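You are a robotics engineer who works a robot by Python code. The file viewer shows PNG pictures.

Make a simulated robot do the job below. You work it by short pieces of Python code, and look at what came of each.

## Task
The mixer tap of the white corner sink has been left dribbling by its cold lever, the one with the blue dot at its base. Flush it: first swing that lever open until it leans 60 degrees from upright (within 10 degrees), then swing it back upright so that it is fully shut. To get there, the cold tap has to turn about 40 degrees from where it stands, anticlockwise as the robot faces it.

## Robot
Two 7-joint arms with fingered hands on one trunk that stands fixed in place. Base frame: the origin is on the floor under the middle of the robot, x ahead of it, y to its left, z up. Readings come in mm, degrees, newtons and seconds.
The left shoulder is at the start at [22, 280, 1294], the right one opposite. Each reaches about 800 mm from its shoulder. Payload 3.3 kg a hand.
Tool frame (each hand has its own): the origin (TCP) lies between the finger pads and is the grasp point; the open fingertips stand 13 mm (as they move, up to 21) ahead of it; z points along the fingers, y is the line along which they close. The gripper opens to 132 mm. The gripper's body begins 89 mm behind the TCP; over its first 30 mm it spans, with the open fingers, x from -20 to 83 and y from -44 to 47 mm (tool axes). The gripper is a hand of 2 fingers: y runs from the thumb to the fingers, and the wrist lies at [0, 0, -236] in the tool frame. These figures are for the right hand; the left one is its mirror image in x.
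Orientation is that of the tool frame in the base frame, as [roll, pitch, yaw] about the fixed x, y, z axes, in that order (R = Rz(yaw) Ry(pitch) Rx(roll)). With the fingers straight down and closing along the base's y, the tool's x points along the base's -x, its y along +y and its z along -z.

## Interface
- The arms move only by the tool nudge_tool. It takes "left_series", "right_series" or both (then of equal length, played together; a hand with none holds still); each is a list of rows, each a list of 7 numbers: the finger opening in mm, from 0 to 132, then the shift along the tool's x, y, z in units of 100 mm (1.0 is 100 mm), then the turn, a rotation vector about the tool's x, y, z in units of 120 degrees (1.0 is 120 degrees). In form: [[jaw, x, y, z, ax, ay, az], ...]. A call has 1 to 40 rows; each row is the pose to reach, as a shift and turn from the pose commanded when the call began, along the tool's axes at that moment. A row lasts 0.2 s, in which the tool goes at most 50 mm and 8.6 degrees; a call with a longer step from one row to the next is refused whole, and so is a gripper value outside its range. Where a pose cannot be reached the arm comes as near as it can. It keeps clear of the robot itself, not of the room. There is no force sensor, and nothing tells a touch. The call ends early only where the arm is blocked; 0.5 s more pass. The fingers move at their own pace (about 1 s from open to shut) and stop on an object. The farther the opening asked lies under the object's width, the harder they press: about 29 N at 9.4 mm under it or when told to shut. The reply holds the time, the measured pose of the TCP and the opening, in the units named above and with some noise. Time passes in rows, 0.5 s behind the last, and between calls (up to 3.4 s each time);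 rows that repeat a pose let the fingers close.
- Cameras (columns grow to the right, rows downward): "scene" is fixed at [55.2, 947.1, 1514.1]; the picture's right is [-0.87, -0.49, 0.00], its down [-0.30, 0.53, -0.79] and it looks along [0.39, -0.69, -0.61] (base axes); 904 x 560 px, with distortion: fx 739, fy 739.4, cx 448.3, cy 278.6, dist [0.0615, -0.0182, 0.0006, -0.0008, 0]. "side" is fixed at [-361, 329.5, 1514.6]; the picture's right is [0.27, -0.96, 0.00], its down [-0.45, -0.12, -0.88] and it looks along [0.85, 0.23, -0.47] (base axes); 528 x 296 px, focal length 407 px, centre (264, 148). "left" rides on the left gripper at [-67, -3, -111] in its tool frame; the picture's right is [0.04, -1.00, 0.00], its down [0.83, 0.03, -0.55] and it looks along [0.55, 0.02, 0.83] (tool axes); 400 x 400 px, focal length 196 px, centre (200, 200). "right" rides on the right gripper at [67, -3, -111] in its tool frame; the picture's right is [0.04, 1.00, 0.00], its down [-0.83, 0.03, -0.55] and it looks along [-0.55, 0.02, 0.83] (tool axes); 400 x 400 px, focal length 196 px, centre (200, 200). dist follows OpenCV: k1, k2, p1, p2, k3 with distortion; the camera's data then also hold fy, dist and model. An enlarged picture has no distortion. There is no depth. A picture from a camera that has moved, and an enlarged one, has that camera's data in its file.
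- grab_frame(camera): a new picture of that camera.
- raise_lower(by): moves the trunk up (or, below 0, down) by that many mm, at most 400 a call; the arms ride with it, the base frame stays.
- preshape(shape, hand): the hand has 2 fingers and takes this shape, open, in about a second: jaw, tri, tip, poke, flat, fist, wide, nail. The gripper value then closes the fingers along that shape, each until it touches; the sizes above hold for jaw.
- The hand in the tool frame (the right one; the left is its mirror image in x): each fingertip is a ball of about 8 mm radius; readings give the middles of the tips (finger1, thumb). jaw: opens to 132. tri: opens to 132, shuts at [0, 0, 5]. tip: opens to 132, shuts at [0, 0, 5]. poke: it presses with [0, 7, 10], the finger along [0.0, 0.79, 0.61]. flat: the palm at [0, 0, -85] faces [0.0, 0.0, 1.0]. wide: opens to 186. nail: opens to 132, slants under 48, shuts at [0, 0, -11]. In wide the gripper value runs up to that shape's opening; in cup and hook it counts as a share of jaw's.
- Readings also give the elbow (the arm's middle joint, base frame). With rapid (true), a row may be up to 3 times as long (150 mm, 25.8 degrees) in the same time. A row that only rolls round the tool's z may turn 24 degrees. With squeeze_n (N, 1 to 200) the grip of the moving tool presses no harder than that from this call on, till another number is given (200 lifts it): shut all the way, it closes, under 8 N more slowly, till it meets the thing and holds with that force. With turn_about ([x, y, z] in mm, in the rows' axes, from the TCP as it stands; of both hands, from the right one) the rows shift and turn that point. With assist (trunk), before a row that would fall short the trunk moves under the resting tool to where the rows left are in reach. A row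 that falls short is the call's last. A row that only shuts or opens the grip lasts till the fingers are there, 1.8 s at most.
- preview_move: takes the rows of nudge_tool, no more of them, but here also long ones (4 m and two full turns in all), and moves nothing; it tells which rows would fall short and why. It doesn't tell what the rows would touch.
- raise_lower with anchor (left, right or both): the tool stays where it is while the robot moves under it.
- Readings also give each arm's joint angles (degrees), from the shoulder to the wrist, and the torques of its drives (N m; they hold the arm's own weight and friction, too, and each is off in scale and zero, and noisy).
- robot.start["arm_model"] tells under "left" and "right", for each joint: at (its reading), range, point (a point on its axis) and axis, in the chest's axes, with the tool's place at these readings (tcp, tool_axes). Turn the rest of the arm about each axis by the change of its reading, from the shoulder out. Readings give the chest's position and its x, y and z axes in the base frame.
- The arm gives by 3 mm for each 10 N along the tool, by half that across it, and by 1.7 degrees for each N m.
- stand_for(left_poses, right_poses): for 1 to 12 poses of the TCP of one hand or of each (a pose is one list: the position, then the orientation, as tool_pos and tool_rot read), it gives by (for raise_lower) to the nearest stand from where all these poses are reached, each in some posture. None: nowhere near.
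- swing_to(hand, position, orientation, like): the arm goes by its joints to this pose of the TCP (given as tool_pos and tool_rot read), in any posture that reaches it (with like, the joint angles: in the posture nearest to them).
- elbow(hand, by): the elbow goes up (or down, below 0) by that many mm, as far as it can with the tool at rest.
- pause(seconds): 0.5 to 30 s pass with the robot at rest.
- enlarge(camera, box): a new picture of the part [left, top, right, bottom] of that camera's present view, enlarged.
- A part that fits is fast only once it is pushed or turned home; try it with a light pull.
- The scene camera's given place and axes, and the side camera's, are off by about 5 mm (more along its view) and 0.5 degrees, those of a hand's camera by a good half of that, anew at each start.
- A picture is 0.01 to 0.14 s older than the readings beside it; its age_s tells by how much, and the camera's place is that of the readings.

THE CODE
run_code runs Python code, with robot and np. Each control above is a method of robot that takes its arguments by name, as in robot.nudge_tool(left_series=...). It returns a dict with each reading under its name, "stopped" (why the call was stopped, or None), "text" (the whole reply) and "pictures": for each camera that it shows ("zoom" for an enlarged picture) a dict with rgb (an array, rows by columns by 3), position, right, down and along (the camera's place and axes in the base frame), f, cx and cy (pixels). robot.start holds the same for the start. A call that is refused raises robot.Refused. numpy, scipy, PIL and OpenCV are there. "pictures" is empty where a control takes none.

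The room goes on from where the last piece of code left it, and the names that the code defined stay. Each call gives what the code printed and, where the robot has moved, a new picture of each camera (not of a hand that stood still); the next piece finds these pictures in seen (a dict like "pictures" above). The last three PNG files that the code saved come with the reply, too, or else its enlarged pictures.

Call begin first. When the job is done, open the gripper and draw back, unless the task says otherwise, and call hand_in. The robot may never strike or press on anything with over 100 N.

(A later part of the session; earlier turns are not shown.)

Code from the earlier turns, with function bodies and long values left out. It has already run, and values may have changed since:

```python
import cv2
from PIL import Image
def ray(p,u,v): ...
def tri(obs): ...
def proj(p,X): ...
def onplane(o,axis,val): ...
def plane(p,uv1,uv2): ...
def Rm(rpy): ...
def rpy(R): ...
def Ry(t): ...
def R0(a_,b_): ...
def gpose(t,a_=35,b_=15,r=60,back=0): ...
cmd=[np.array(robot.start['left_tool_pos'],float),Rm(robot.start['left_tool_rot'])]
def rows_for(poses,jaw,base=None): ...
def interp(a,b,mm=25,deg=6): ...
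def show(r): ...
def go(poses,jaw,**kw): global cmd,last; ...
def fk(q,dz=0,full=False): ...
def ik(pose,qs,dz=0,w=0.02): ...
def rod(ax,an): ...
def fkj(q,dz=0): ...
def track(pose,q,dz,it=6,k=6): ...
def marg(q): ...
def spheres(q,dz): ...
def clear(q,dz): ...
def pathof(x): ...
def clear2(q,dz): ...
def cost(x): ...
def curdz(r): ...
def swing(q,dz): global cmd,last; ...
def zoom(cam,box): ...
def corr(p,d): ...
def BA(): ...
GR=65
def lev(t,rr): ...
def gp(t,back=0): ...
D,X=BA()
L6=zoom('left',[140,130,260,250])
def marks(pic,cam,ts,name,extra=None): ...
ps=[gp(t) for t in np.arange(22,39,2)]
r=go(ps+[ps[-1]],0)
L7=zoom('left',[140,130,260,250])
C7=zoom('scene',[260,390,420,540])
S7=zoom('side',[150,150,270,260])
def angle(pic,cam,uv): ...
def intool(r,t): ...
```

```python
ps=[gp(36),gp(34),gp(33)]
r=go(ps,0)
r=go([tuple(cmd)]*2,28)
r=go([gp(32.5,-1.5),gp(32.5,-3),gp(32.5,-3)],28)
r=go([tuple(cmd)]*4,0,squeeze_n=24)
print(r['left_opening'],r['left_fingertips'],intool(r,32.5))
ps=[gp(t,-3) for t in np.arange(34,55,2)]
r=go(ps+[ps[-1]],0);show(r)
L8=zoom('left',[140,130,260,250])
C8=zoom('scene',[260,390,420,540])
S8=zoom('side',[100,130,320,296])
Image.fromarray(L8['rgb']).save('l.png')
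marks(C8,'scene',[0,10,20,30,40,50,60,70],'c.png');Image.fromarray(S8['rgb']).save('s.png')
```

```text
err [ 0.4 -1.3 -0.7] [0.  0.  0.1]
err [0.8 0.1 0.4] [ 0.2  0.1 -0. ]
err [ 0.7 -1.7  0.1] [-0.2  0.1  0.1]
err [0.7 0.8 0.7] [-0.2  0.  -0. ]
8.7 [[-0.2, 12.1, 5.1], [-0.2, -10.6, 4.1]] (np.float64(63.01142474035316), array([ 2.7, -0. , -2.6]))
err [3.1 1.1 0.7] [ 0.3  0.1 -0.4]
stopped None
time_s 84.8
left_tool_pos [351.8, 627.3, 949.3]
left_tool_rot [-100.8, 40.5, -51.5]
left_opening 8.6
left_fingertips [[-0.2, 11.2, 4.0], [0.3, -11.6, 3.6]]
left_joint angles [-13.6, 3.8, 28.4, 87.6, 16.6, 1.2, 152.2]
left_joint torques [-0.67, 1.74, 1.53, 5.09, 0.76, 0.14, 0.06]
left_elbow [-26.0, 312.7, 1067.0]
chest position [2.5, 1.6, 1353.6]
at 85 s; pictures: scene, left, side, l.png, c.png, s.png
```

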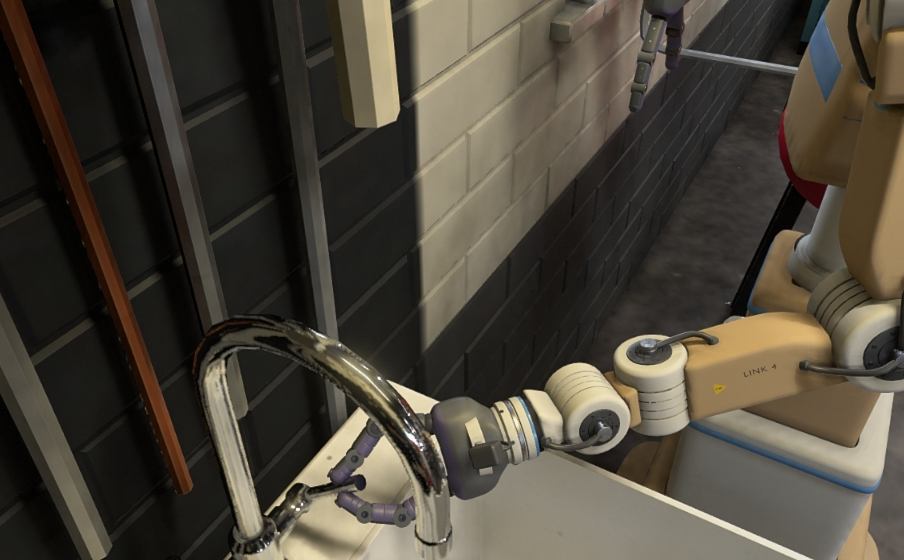

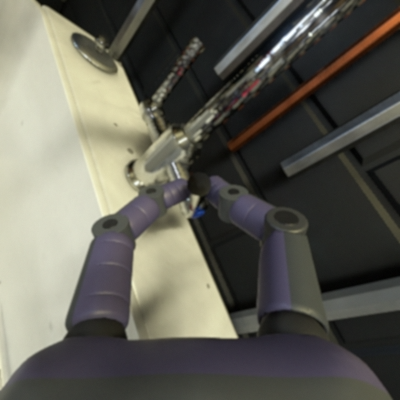

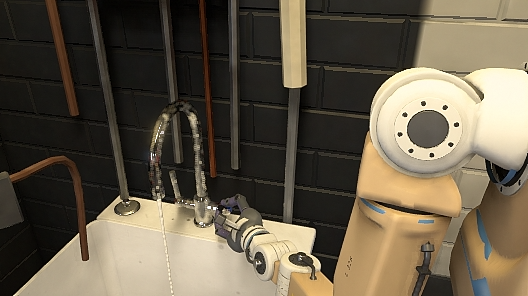

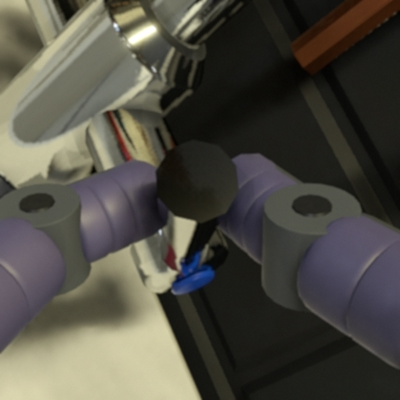

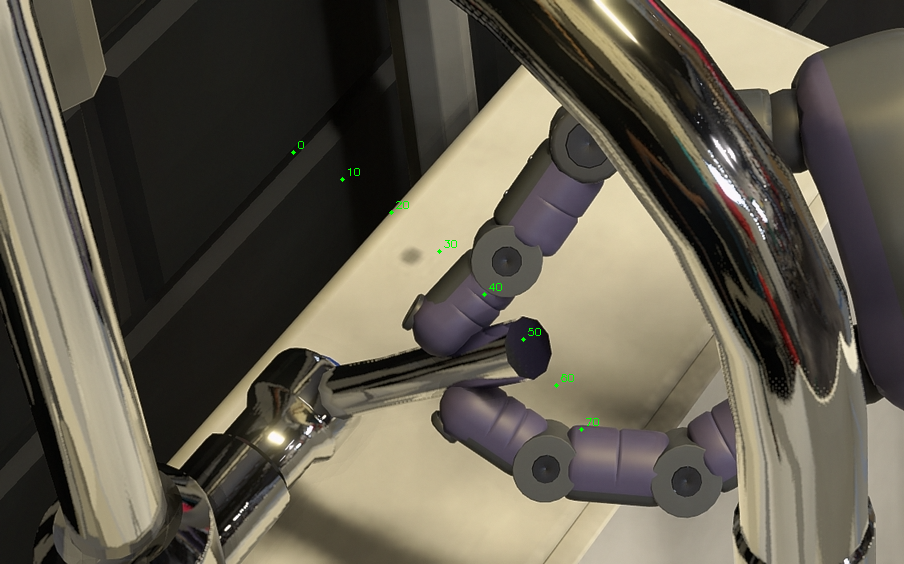

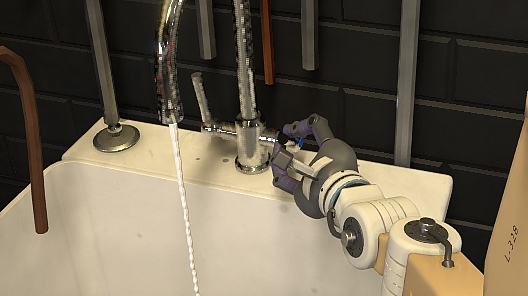

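```python
print(angle(C8,'scene',(529,348)))
ps=[gp(t,-3) for t in (56,58,60,61.5,62.5)]
r=go(ps+[ps[-1]]*3,0);show(r)
L9=zoom('left',[140,130,260,250])
C9=zoom('scene',[260,390,420,540])
Image.fromarray(L9['rgb']).save('l.png')
marks(C9,'scene',[0,10,20,30,40,50,60,70],'c.png')
```

```text
(np.float64(51.9), np.float64(0.8))
err [ 2.3 -0.2  2.5] [ 0.1 -0.2 -0.3]
stopped None
time_s 86.5
left_tool_pos [345.9, 626.0, 942.8]
left_tool_rot [-92.7, 34.5, -46.5]
left_opening 8.6
left_fingertips [[-0.2, 11.2, 4.0], [0.3, -11.6, 3.6]]
left_joint angles [-11.5, 2.8, 30.4, 79.1, 15.7, 14.4, 158.7]
left_joint torques [-0.72, 1.73, 0.98, 4.46, 0.43, -0.14, 0.02]
left_elbow [-11.3, 309.8, 1066.0]
chest position [2.2, 1.3, 1353.6]
at 87 s; pictures: scene, left, side, l.png, c.png
```

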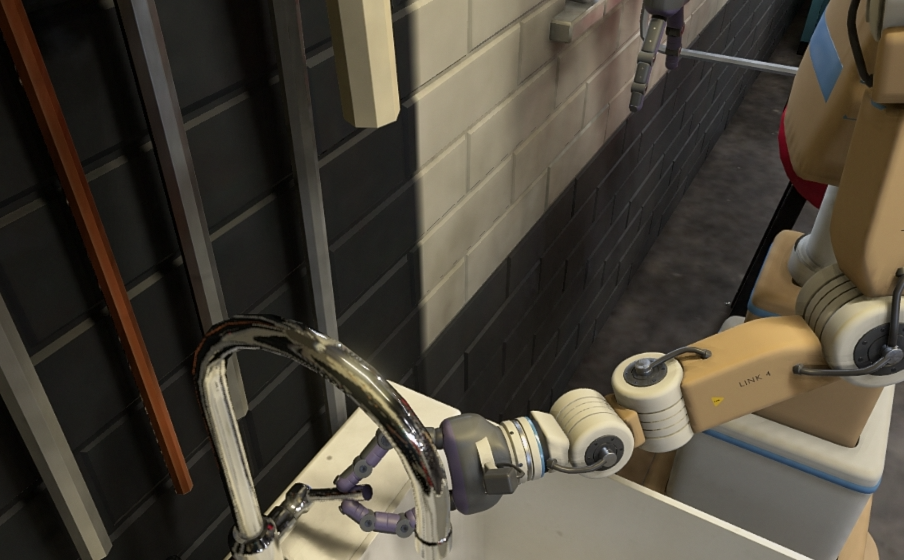

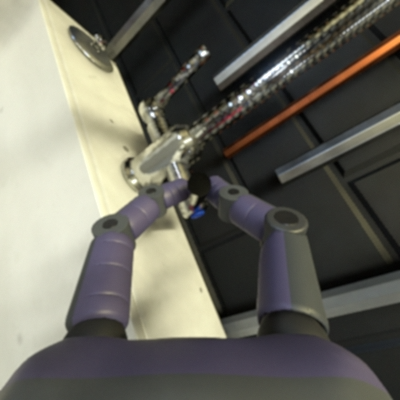

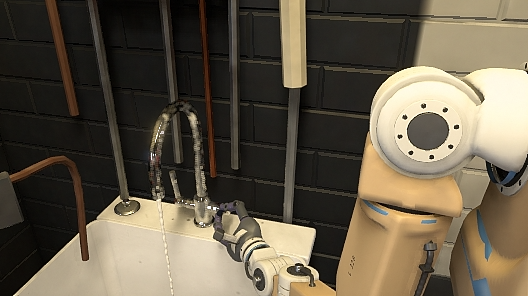

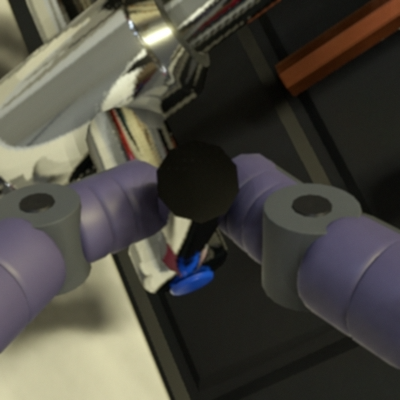

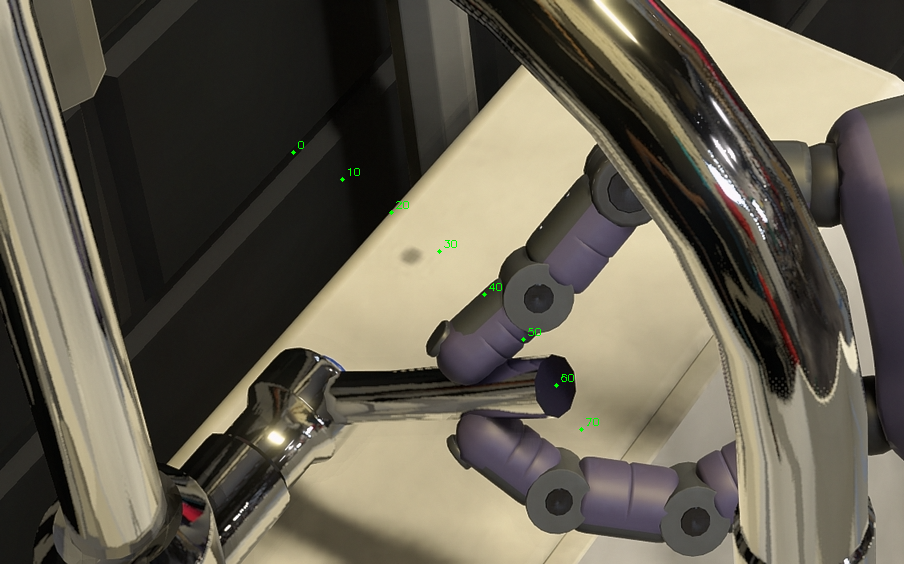

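```python
print(angle(C9,'scene',(555,386)),angle(L9,'left',(197,181)))
r=go([gp(61,-3),gp(60.3,-3)],0)
robot.pause(seconds=2.5)
ps=[gp(t,-2.5) for t in np.arange(58,31,-2)]
r=go(ps,0);print(r['left_opening'],r['left_fingertips'],r['left_joint angles'])
if not r['stopped'] and r['left_opening']>4:
    ps=[gp(t,-2.5) for t in np.arange(30,7,-2)]
    r=go(ps+[ps[-1]],0)
show(r)
L10=zoom('left',[140,130,260,250])
C10=zoom('scene',[260,390,420,540])
Image.fromarray(L10['rgb']).save('l.png')
marks(C10,'scene',[0,10,20,30,40,50,60,70],'c.png')
```

```text
(np.float64(60.1), np.float64(1.3)) (np.float64(58.8), np.float64(7.5))
err [ 1.2 -0.2  0.8] [-0.1  0.   0.2]
err [-3.6  6.4 -0.5] [0.1 0.1 0.4]
0.1 [[0.1, 8.6, 4.8], [-0.1, 3.5, -1.2]] [-9.9, 7.1, 24.7, 99.8, 23.8, -30.7, 131.0]
stopped None
time_s 93.0
left_tool_pos [363.0, 632.2, 965.4]
left_tool_rot [-128.8, 51.1, -71.0]
left_opening 0.1
left_fingertips [[0.1, 8.6, 4.8], [-0.1, 3.5, -1.2]]
left_joint angles [-9.9, 7.1, 24.7, 99.8, 23.8, -30.7, 131.0]
left_joint torques [4.2, 1.13, -3.97, 11.34, -3.47, 0.99, 0.22]
left_elbow [-5.9, 326.2, 1064.2]
chest position [0.7, 3.2, 1353.0]
at 93 s; pictures: scene, left, side, l.png, c.png
```

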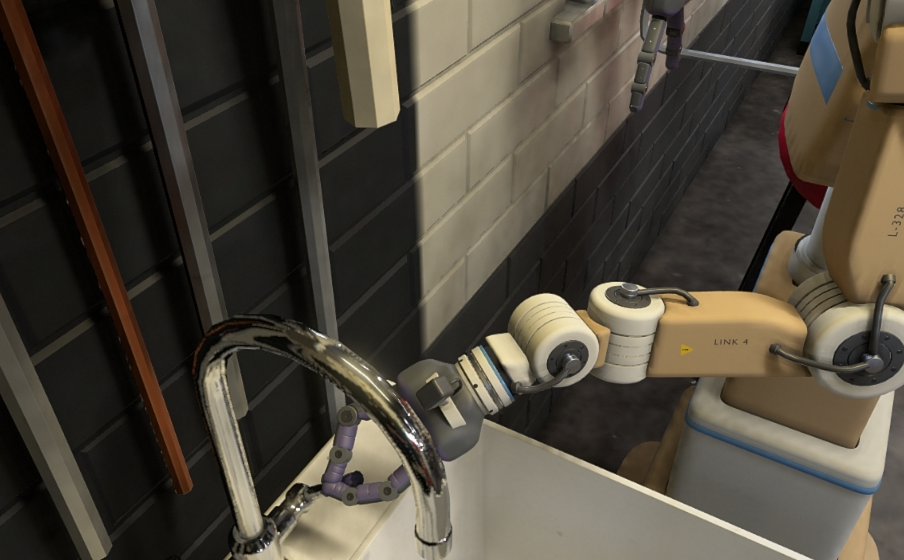

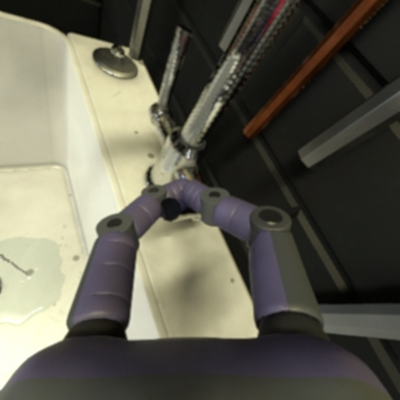

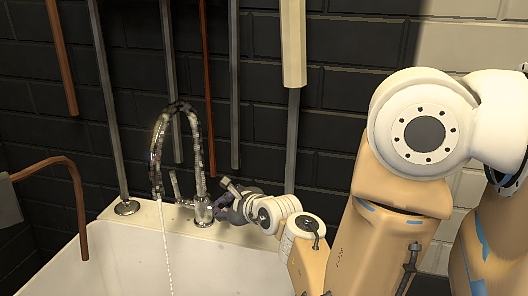

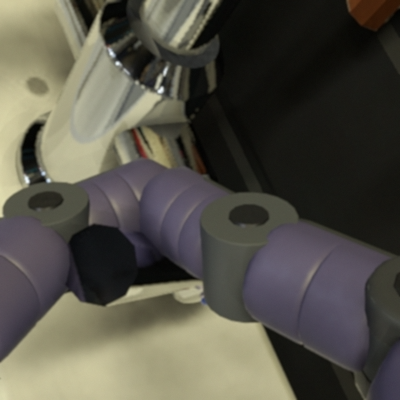

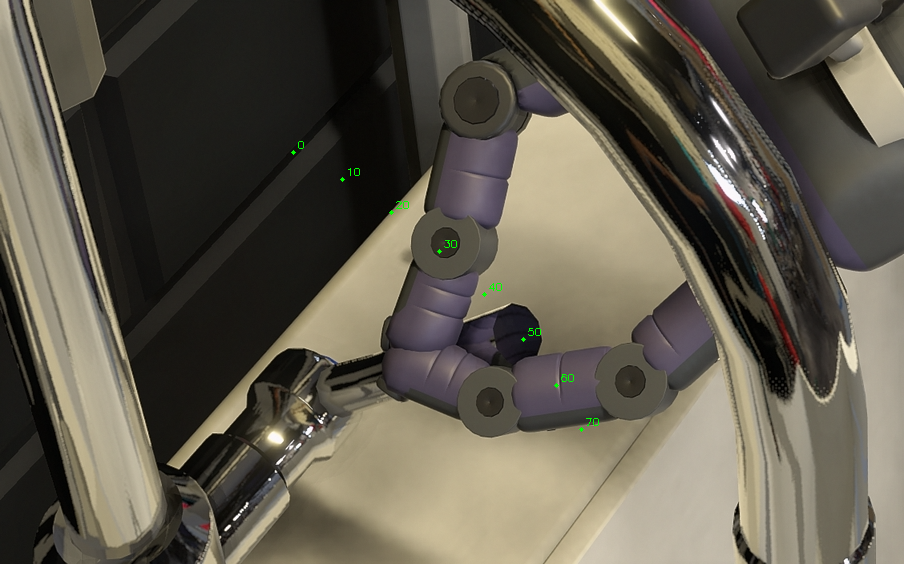

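```python
print(angle(C10,'scene',(517,332)))
r=go([gp(35,-2.5),gp(38,-2),gp(41,-1.5),gp(44,-1),gp(46,0),gp(48,0),gp(48,0)],[12,24,36,40,40,40,40]);show(r)
L11=zoom('left',[140,130,260,250])
C11=zoom('scene',[260,390,420,540])
Image.fromarray(L11['rgb']).save('l.png')
marks(C11,'scene',[0,10,20,30,40,50,60,70],'c.png')
```

```text
(np.float64(48.5), np.float64(0.4))
err [ 0.7  0.4 -1.2] [-0.1 -0.1 -0.1]
stopped None
time_s 97.3
left_tool_pos [351.7, 624.5, 953.4]
left_tool_rot [-107.4, 43.6, -55.6]
left_opening 40.3
left_fingertips [[-0.7, 28.2, 4.7], [-0.3, -27.9, 4.9]]
left_joint angles [-14.0, 3.5, 27.7, 93.0, 17.5, -7.9, 146.8]
left_joint torques [1.6, 4.08, 1.13, 7.6, 0.2, 1.01, 0.01]
left_elbow [-25.0, 309.5, 1068.5]
chest position [2.2, 0.8, 1352.6]
at 97 s; pictures: scene, left, side, l.png, c.png
```

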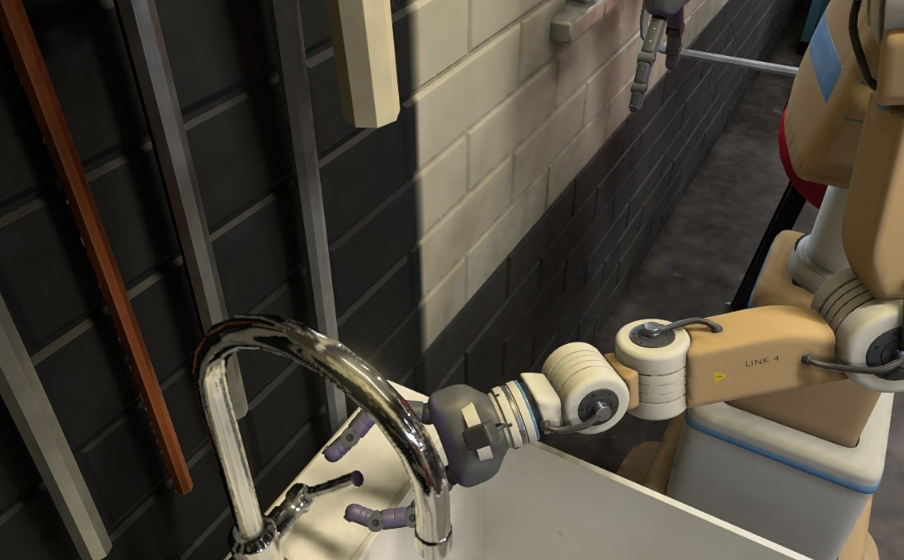

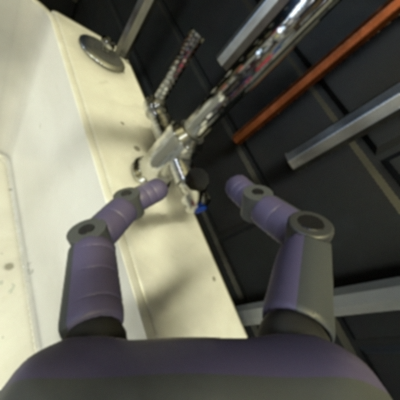

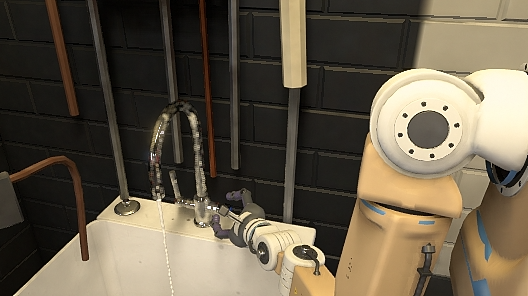

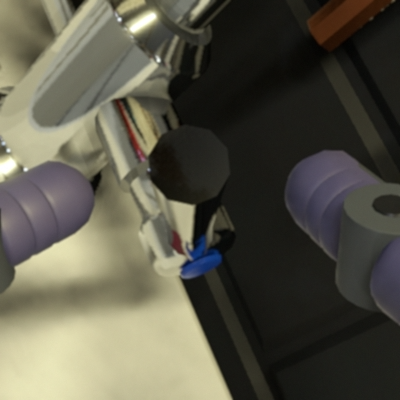

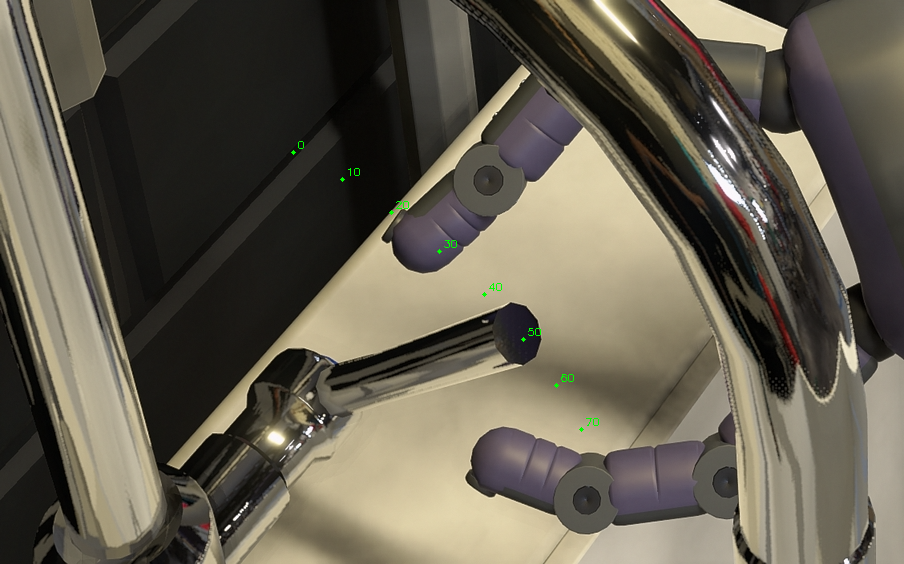

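```python
BB=14
pv=robot.preview_move(left_series=rows_for([gp(t,0.5) for t in (48.5,40,30,20,10,0,-5)]+[gp(0,80)],20))['text'];print(pv)
if 'every row is in reach' in pv:
    ps=interp(cmd,gp(48.5,0.3),deg=2.5)
    r=go(ps+[ps[-1]],40)
    r=go([tuple(cmd)]*3,[28,20,18])
    r=go([tuple(cmd)]*4,0,squeeze_n=22)
    print(r['left_opening'],r['left_fingertips'],intool(r,48.5))
    o0=r['left_opening']
    La=zoom('left',[140,130,260,250])
    for tgt in ([47,45,43,41],[39,37,35,33]):
        ps=[gp(t,0.3) for t in tgt]
        r=go(ps,0);print(r['left_opening'],r['left_fingertips'],r['left_joint torques'])
        if r['stopped'] or r['left_opening']<o0-3: break
    L12=zoom('left',[140,130,260,250])
    C12=zoom('scene',[260,390,420,540])
    Image.fromarray(np.hstack([La['rgb'],L12['rgb']])).save('l.png')
    marks(C12,'scene',[0,10,20,30,40,50,60,70],'c.png')
```

```text
every row is in reach
left fingertips at the last pose, as now bent (base frame): [[360.0, 575.0, 1026.0], [415.0, 561.0, 1026.0]]
err [ 0.1 -0.4 -1.8] [-0.1 -0.1 -0.2]
err [-0.2 -0.7 -1.9] [-0.1 -0.  -0.1]
err [ 0.4 -0.6 -1.8] [-0.   0.  -0.2]
14.2 [[0.4, 10.4, 2.4], [-0.3, -11.6, 3.9]] (np.float64(64.78608662805894), array([-1.3, -0.3,  1.3]))
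err [-2.8 -1.3 -3.8] [-0.4  0.3 -0.1]
13.4 [[0.2, 12.2, 3.9], [0.0, -10.9, 3.5]] [4.43, 6.38, 1.39, 11.75, 0.22, 2.6, -0.15]
err [-2.9 -0.5 -2.8] [-0.3  0.  -0.1]
13.4 [[0.2, 12.2, 3.9], [0.0, -10.9, 3.5]] [5.22, 6.47, 0.74, 10.92, -0.33, 2.61, -0.09]
at 104 s; pictures: scene, left, side, l.png, c.png
```

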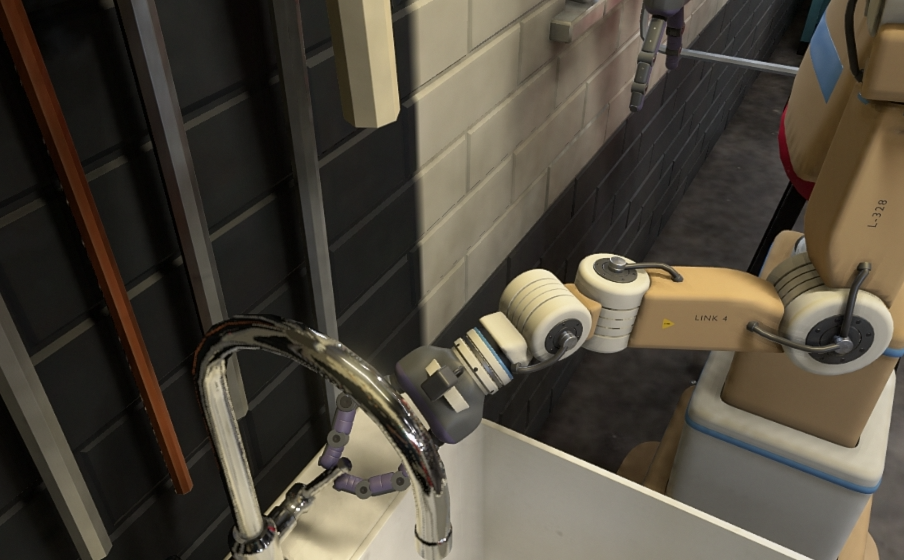

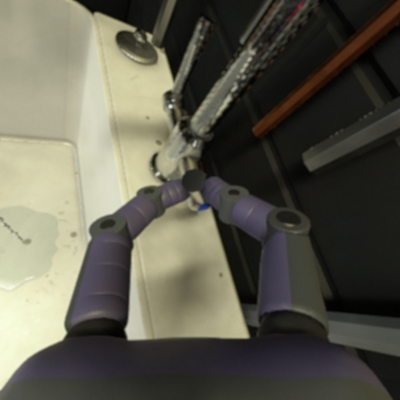

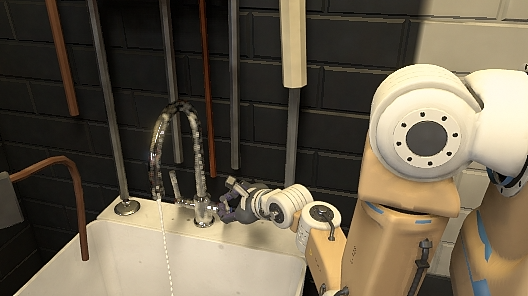

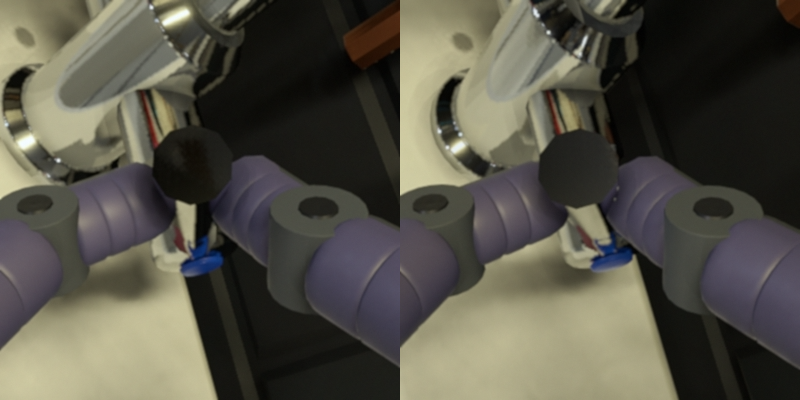

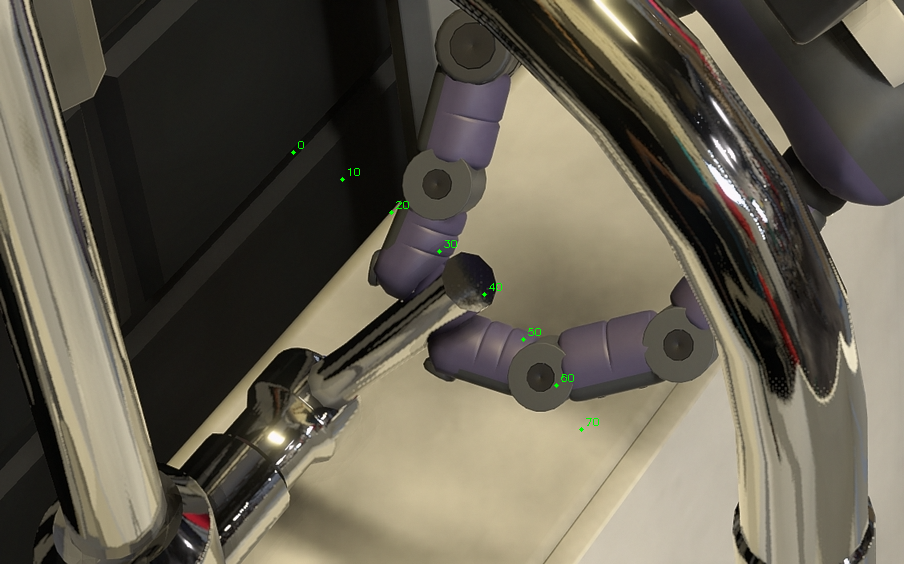

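```python
for tgt in ([31,29,27,25],[23,21,19,17],[15,13,11,9],[7,5,3,1]):
    ps=[gp(t,0.3) for t in tgt]
    r=go(ps,0);print(r['left_opening'],r['left_fingertips'],r['left_joint torques'],r['left_joint angles'])
    if r['stopped'] or r['left_opening']<o0-3: break
L13=zoom('left',[140,130,260,250])
C13=zoom('scene',[260,390,420,540])
S13=zoom('side',[140,140,280,260])
Image.fromarray(L13['rgb']).save('l.png')
marks(C13,'scene',[-5,0,5,10,20],'c.png');Image.fromarray(S13['rgb']).save('s.png')
```

```text
err [-2.7 -0.1 -2. ] [-0.2  0.2 -0.2]
13.3 [[0.2, 12.2, 3.9], [0.0, -10.9, 3.5]] [6.29, 5.92, 0.35, 10.2, -0.78, 2.65, -0.09] [0.4, 4.2, 21.6, 100.0, 41.3, -42.0, 112.7]
err [-2.3 -2.1 -2.2] [-0.3  0.1 -0.1]
13.4 [[0.2, 12.2, 3.9], [0.0, -10.9, 3.5]] [7.1, 6.54, 0.23, 9.54, -1.13, 2.38, -0.05] [6.6, 7.0, 16.6, 96.2, 53.9, -47.3, 99.7]
err [-3.  -1.   0.2] [-0.   0.   0.2]
13.3 [[0.2, 12.2, 3.9], [0.0, -10.9, 3.5]] [8.08, 5.86, 0.03, 8.76, -1.33, 2.13, -0.09] [14.0, 8.9, 12.4, 89.6, 66.0, -49.6, 86.6]
err [-2.8 -1.3 -0.9] [-0.1  0.   0.2]
13.3 [[-0.3, 11.2, 3.5], [0.0, -10.9, 3.5]] [8.49, 5.12, -0.35, 7.95, -1.41, 1.34, -0.05] [21.9, 10.2, 9.1, 80.5, 74.6, -50.3, 76.2]
at 109 s; pictures: scene, left, side, l.png, c.png, s.png
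```

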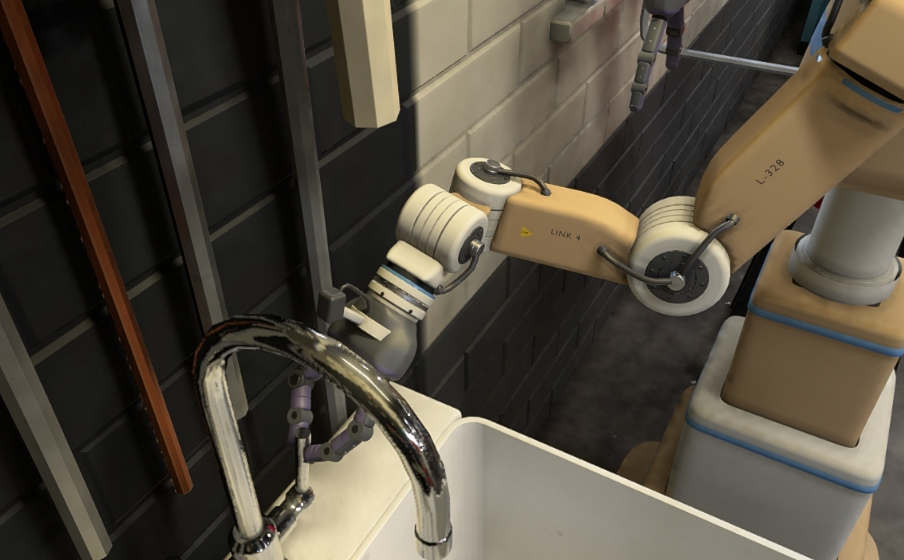

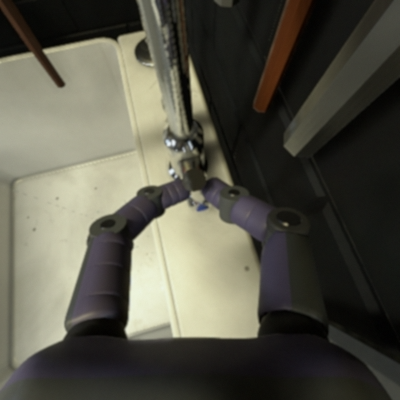

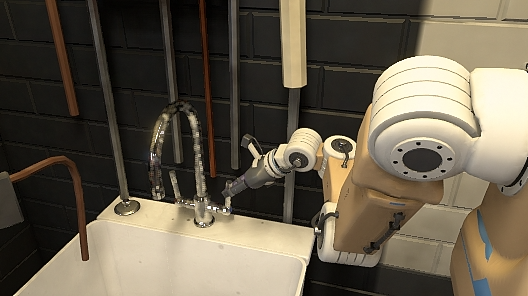

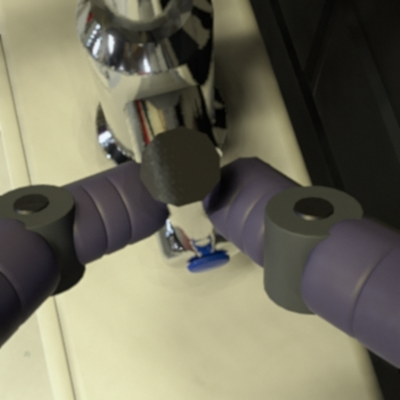

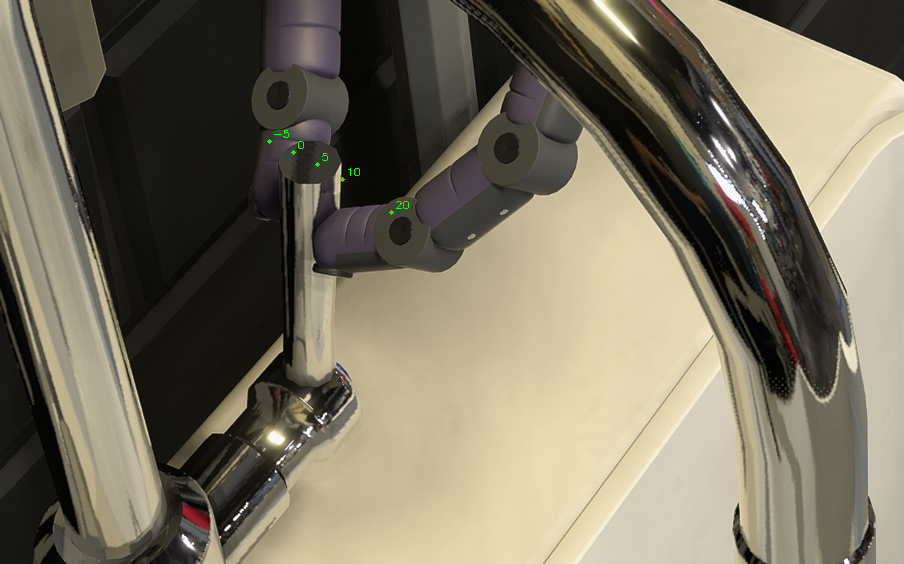

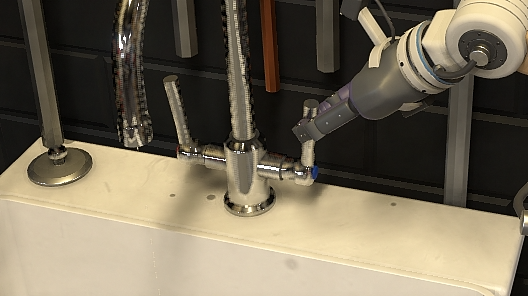

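```python
ims=[]
Rk=gp(0)[1]
for t in (-0.5,-2,-3.5,-5):
    ps=[(lev(t,GR)-4.3*Rk[:,2],Rk)]*2
    r=go(ps,0);print(t,r['left_tool_pos'],r['left_opening'],r['left_fingertips'],r['left_joint torques'])
    Cx=zoom('scene',[260,390,420,540])
    marks(Cx,'scene',[-5,0,5],'tmp.png')
    ims.append(np.array(Image.open('tmp.png').crop((230,100,380,250)).resize((300,300),Image.LANCZOS)))
    if r['stopped'] or r['left_joint torques'][0]>13: break
Image.fromarray(np.hstack(ims)).save('c.png')
import os;os.remove('tmp.png')
```

```text
err [-2.5 -0.9 -1.1] [-0.1  0.   0.2]
-0.5 [399.2, 622.8, 976.9] 13.3 [[-0.3, 11.2, 3.5], [0.0, -10.9, 3.5]] [8.81, 4.94, -0.34, 8.02, -1.53, 1.23, -0.05]
err [-3.6 -1.5 -0.1] [-0.1  0.   0.2]
-2 [399.8, 622.2, 977.8] 13.3 [[0.4, 11.6, 3.5], [0.0, -10.9, 3.5]] [9.06, 4.13, -0.43, 8.0, -1.69, 1.25, 0.01]
err [-3.6 -1.1  0.6] [-0.1  0.1  0.3]
-3.5 [401.5, 622.6, 978.4] 13.4 [[0.4, 11.6, 3.5], [0.0, -10.9, 3.5]] [9.31, 4.45, -0.54, 8.53, -1.73, 1.3, -0.03]
err [-4.9 -1.1  0.7] [-0.1  0.1  0.3]
-5 [401.9, 622.6, 978.4] 13.3 [[0.4, 11.6, 3.5], [0.0, -10.9, 3.5]] [10.59, 3.78, -1.25, 9.25, -2.72, 1.26, 0.04]
at 112 s; pictures: scene, left, side, c.png
```

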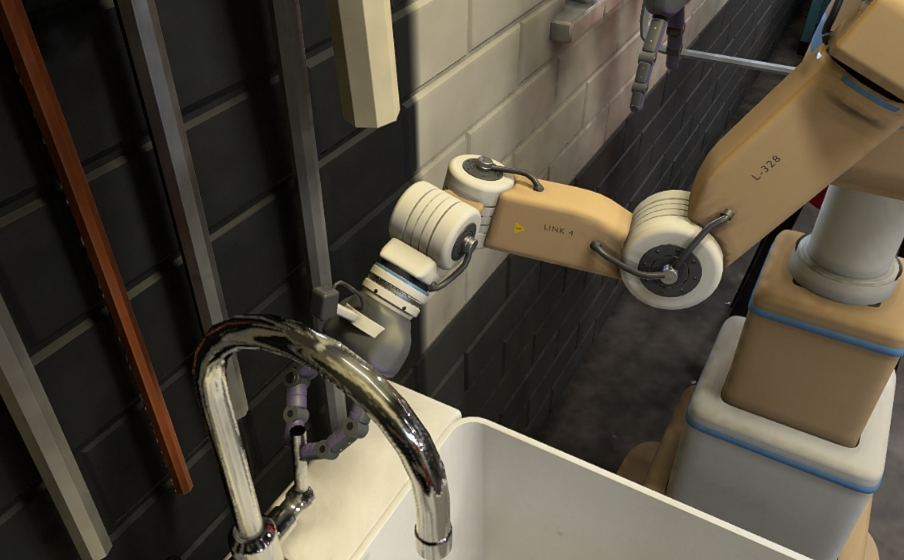

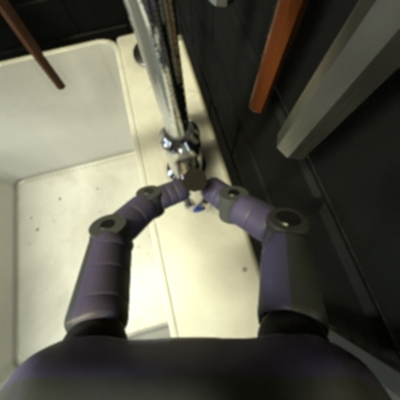

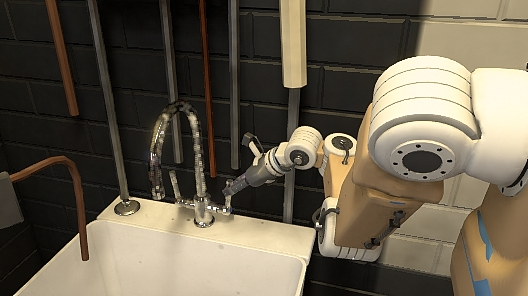

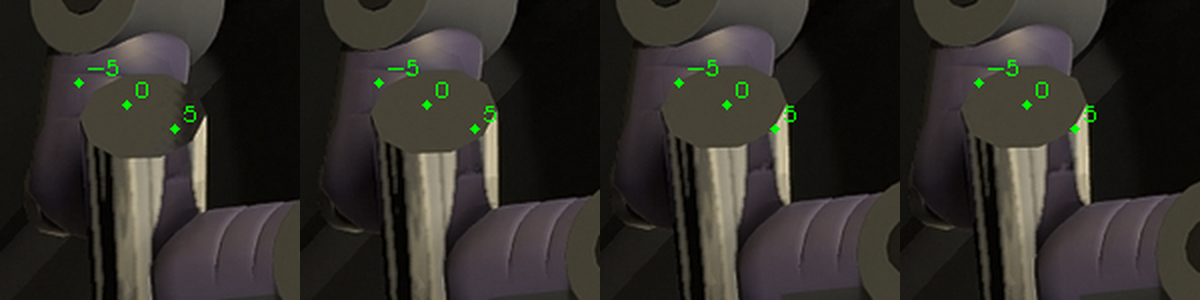

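```python
r=go([(lev(-2,GR)-4.3*Rk[:,2],Rk)]*2,0)
pk=(lev(-0.5,GR)-4.3*Rk[:,2],Rk)
r=go([tuple(cmd),tuple(cmd),pk,pk,pk],[18,26,32,36,36])
print(r['left_opening'],r['left_fingertips'])
if r['left_opening']>30:
    ps=interp(cmd,(pk[0]-45*Rk[:,2],Rk),mm=9)
    r=go(ps,36)
    R2=Ry(15)@R0(40,22)
    tgt=(np.array([320,535,1045.]),R2)
    ps=interp(cmd,tgt,mm=15,deg=4)
    pv=robot.preview_move(left_series=rows_for(ps,36))['text'];print(pv)
    if 'every row is in reach' in pv:
        r=go(ps,36)
        r=go([tuple(cmd)]*4,100)
show(r)
robot.pause(seconds=3)
C14=zoom('scene',[260,390,420,540])
S14=zoom('side',[130,140,270,270])
L14=zoom('left',[130,40,260,200])
marks(C14,'scene',[0,5,10,20],'c.png');Image.fromarray(S14['rgb']).save('s.png');marks(L14,'left',[0,10],'l.png')
```

```text
err [-2.2 -1.1  0.5] [-0.1  0.2  0.2]
err [-0.6  0.1  0. ] [-0.2  0.1 -0. ]
37.3 [[-0.7, 25.8, 5.0], [0.9, -26.9, 5.7]]
err [-1.  -0.4 -0.1] [-0.2  0.1 -0. ]
every row is in reach
left fingertips at the last pose, as now bent (base frame): [[299.0, 548.0, 1036.0], [347.0, 528.0, 1049.0]]
err [-0.5  0.5 -0.8] [-0.2  0.3 -0.2]
err [-0.7  0.9 -0.7] [-0.1  0.3 -0.1]
stopped None
time_s 120.1
left_tool_pos [319.3, 535.9, 1044.3]
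left_tool_rot [-156.8, 53.2, -93.8]
left_opening 98.2
left_fingertips [[-0.2, 57.8, 4.5], [-0.1, -58.1, 4.9]]
left_joint angles [3.9, -11.3, 15.9, 131.8, 75.6, -46.6, 50.9]
left_joint torques [3.37, 0.71, -0.48, 6.03, -0.91, 0.47, -0.02]
left_elbow [65.7, 230.2, 1069.2]
chest position [2.2, 0.1, 1353.0]
at 123 s; pictures: scene, left, side, c.png, s.png, l.png
```

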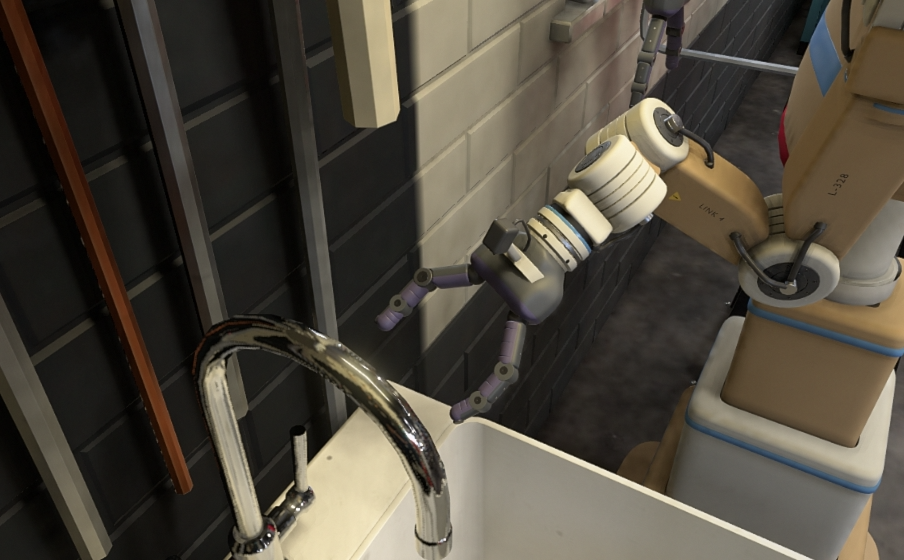

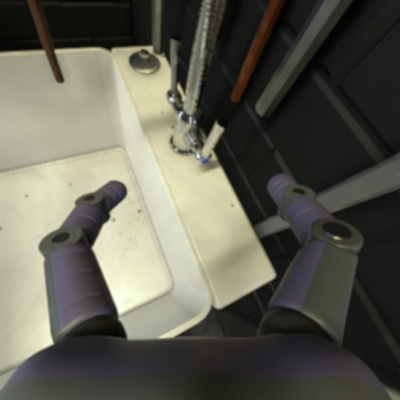

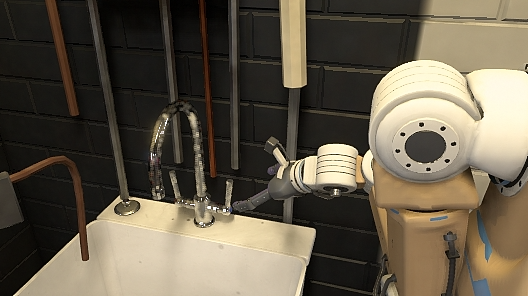

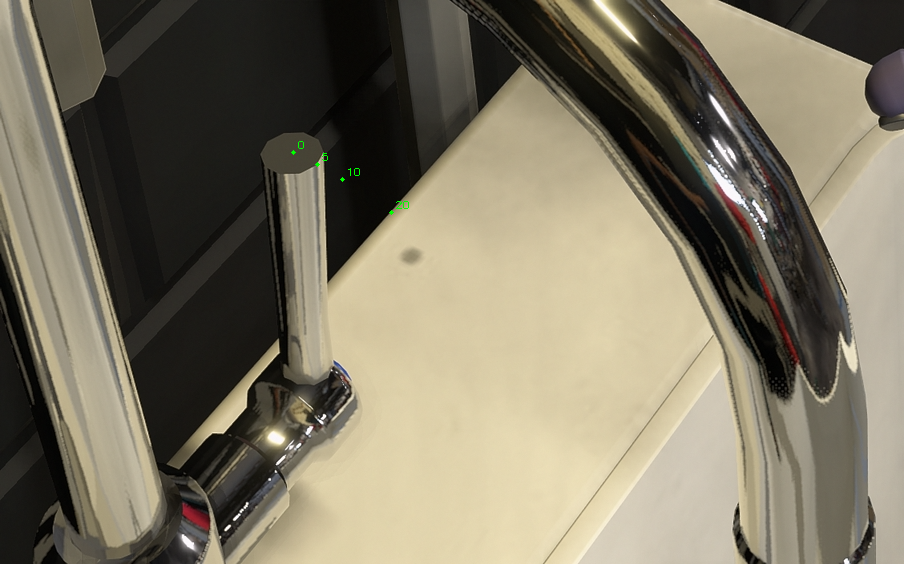

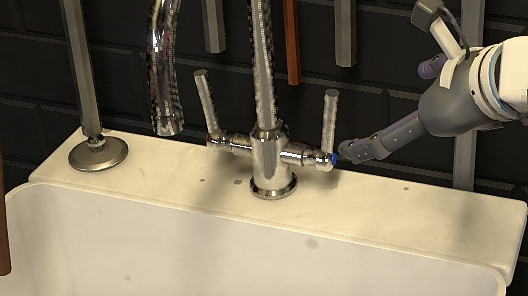

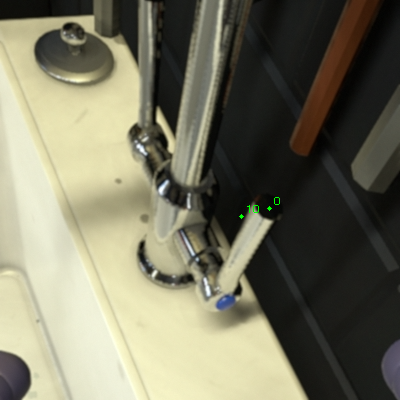

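```python
print(angle(C14,'scene',(292.5,153)))
tgt=(np.array([320,440,1040.]),Ry(15)@R0(33,48))
ps=interp(cmd,tgt,mm=15,deg=4)
pv=robot.preview_move(left_series=rows_for(ps,100))['text'];print(pv)
if 'every row is in reach' in pv:
    r=go(ps,100);show(r)
robot.pause(seconds=2)
S15=zoom('side',[150,150,250,250])
C15=zoom('scene',[260,390,420,540])
```

```text
(np.float64(-0.0), np.float64(1.1))
every row is in reach
left fingertips at the last pose, as now bent (base frame): [[286.0, 486.0, 1028.0], [361.0, 400.0, 1048.0]]
err [ 0.2 -0.2 -1.5] [-0.1  0.2 -0.1]
stopped None
time_s 125.0
left_tool_pos [320.2, 439.8, 1038.5]
left_tool_rot [-155.0, 66.0, -116.0]
left_opening 98.3
left_fingertips [[-0.2, 57.8, 4.5], [-0.1, -58.1, 4.9]]
left_joint angles [-30.2, -1.2, -6.5, 136.7, 48.7, -30.2, 84.2]
left_joint torques [-0.62, 0.57, 0.2, 7.46, -0.44, 0.93, 0.02]
left_elbow [-101.3, 271.1, 1088.4]
chest position [3.0, 0.3, 1352.1]
at 127 s; pictures: scene, left, side, 123_zoom.png, 124_zoom.png
```

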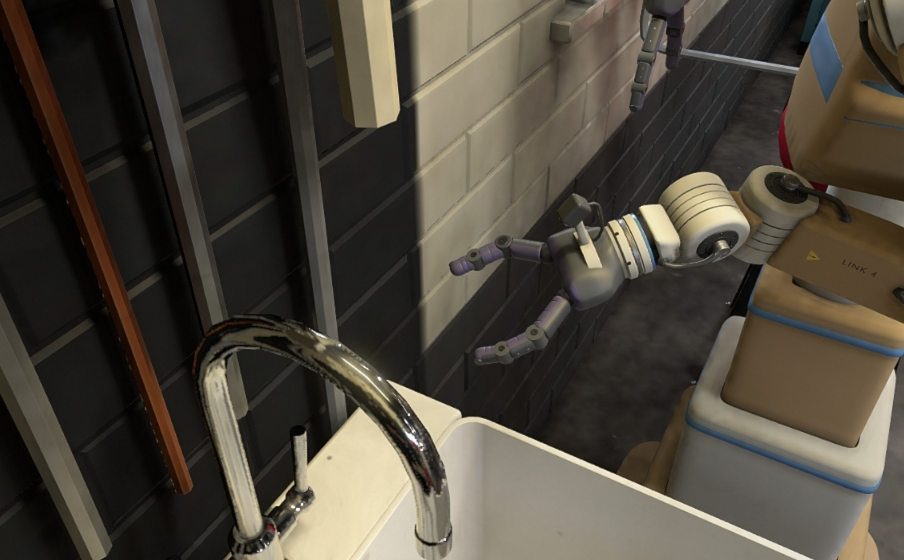

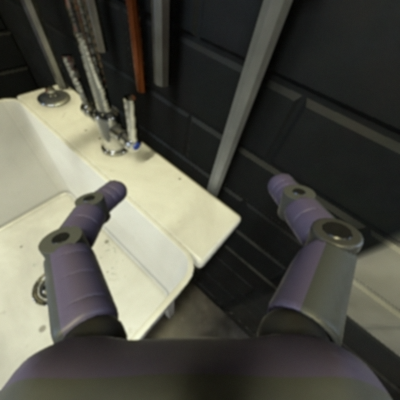

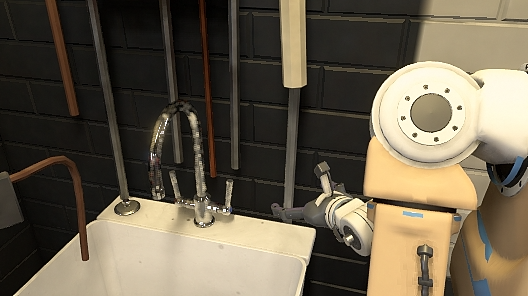

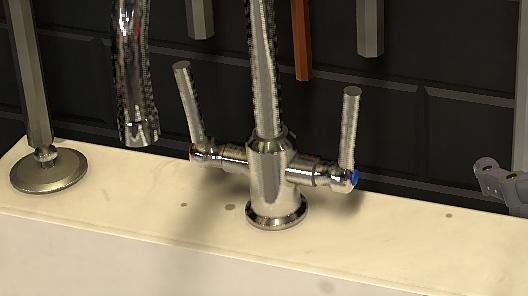

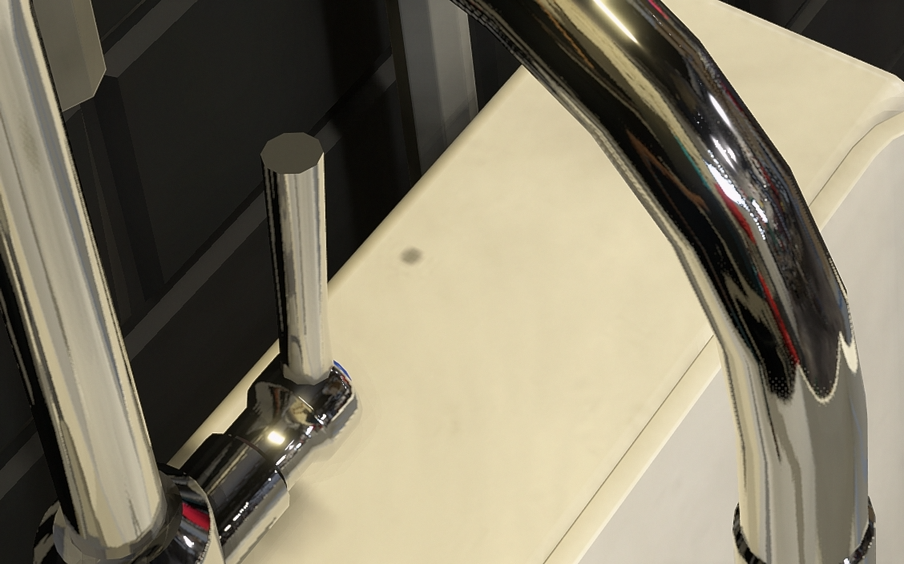

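Request:
hand_in()

```text
Handed in.
```

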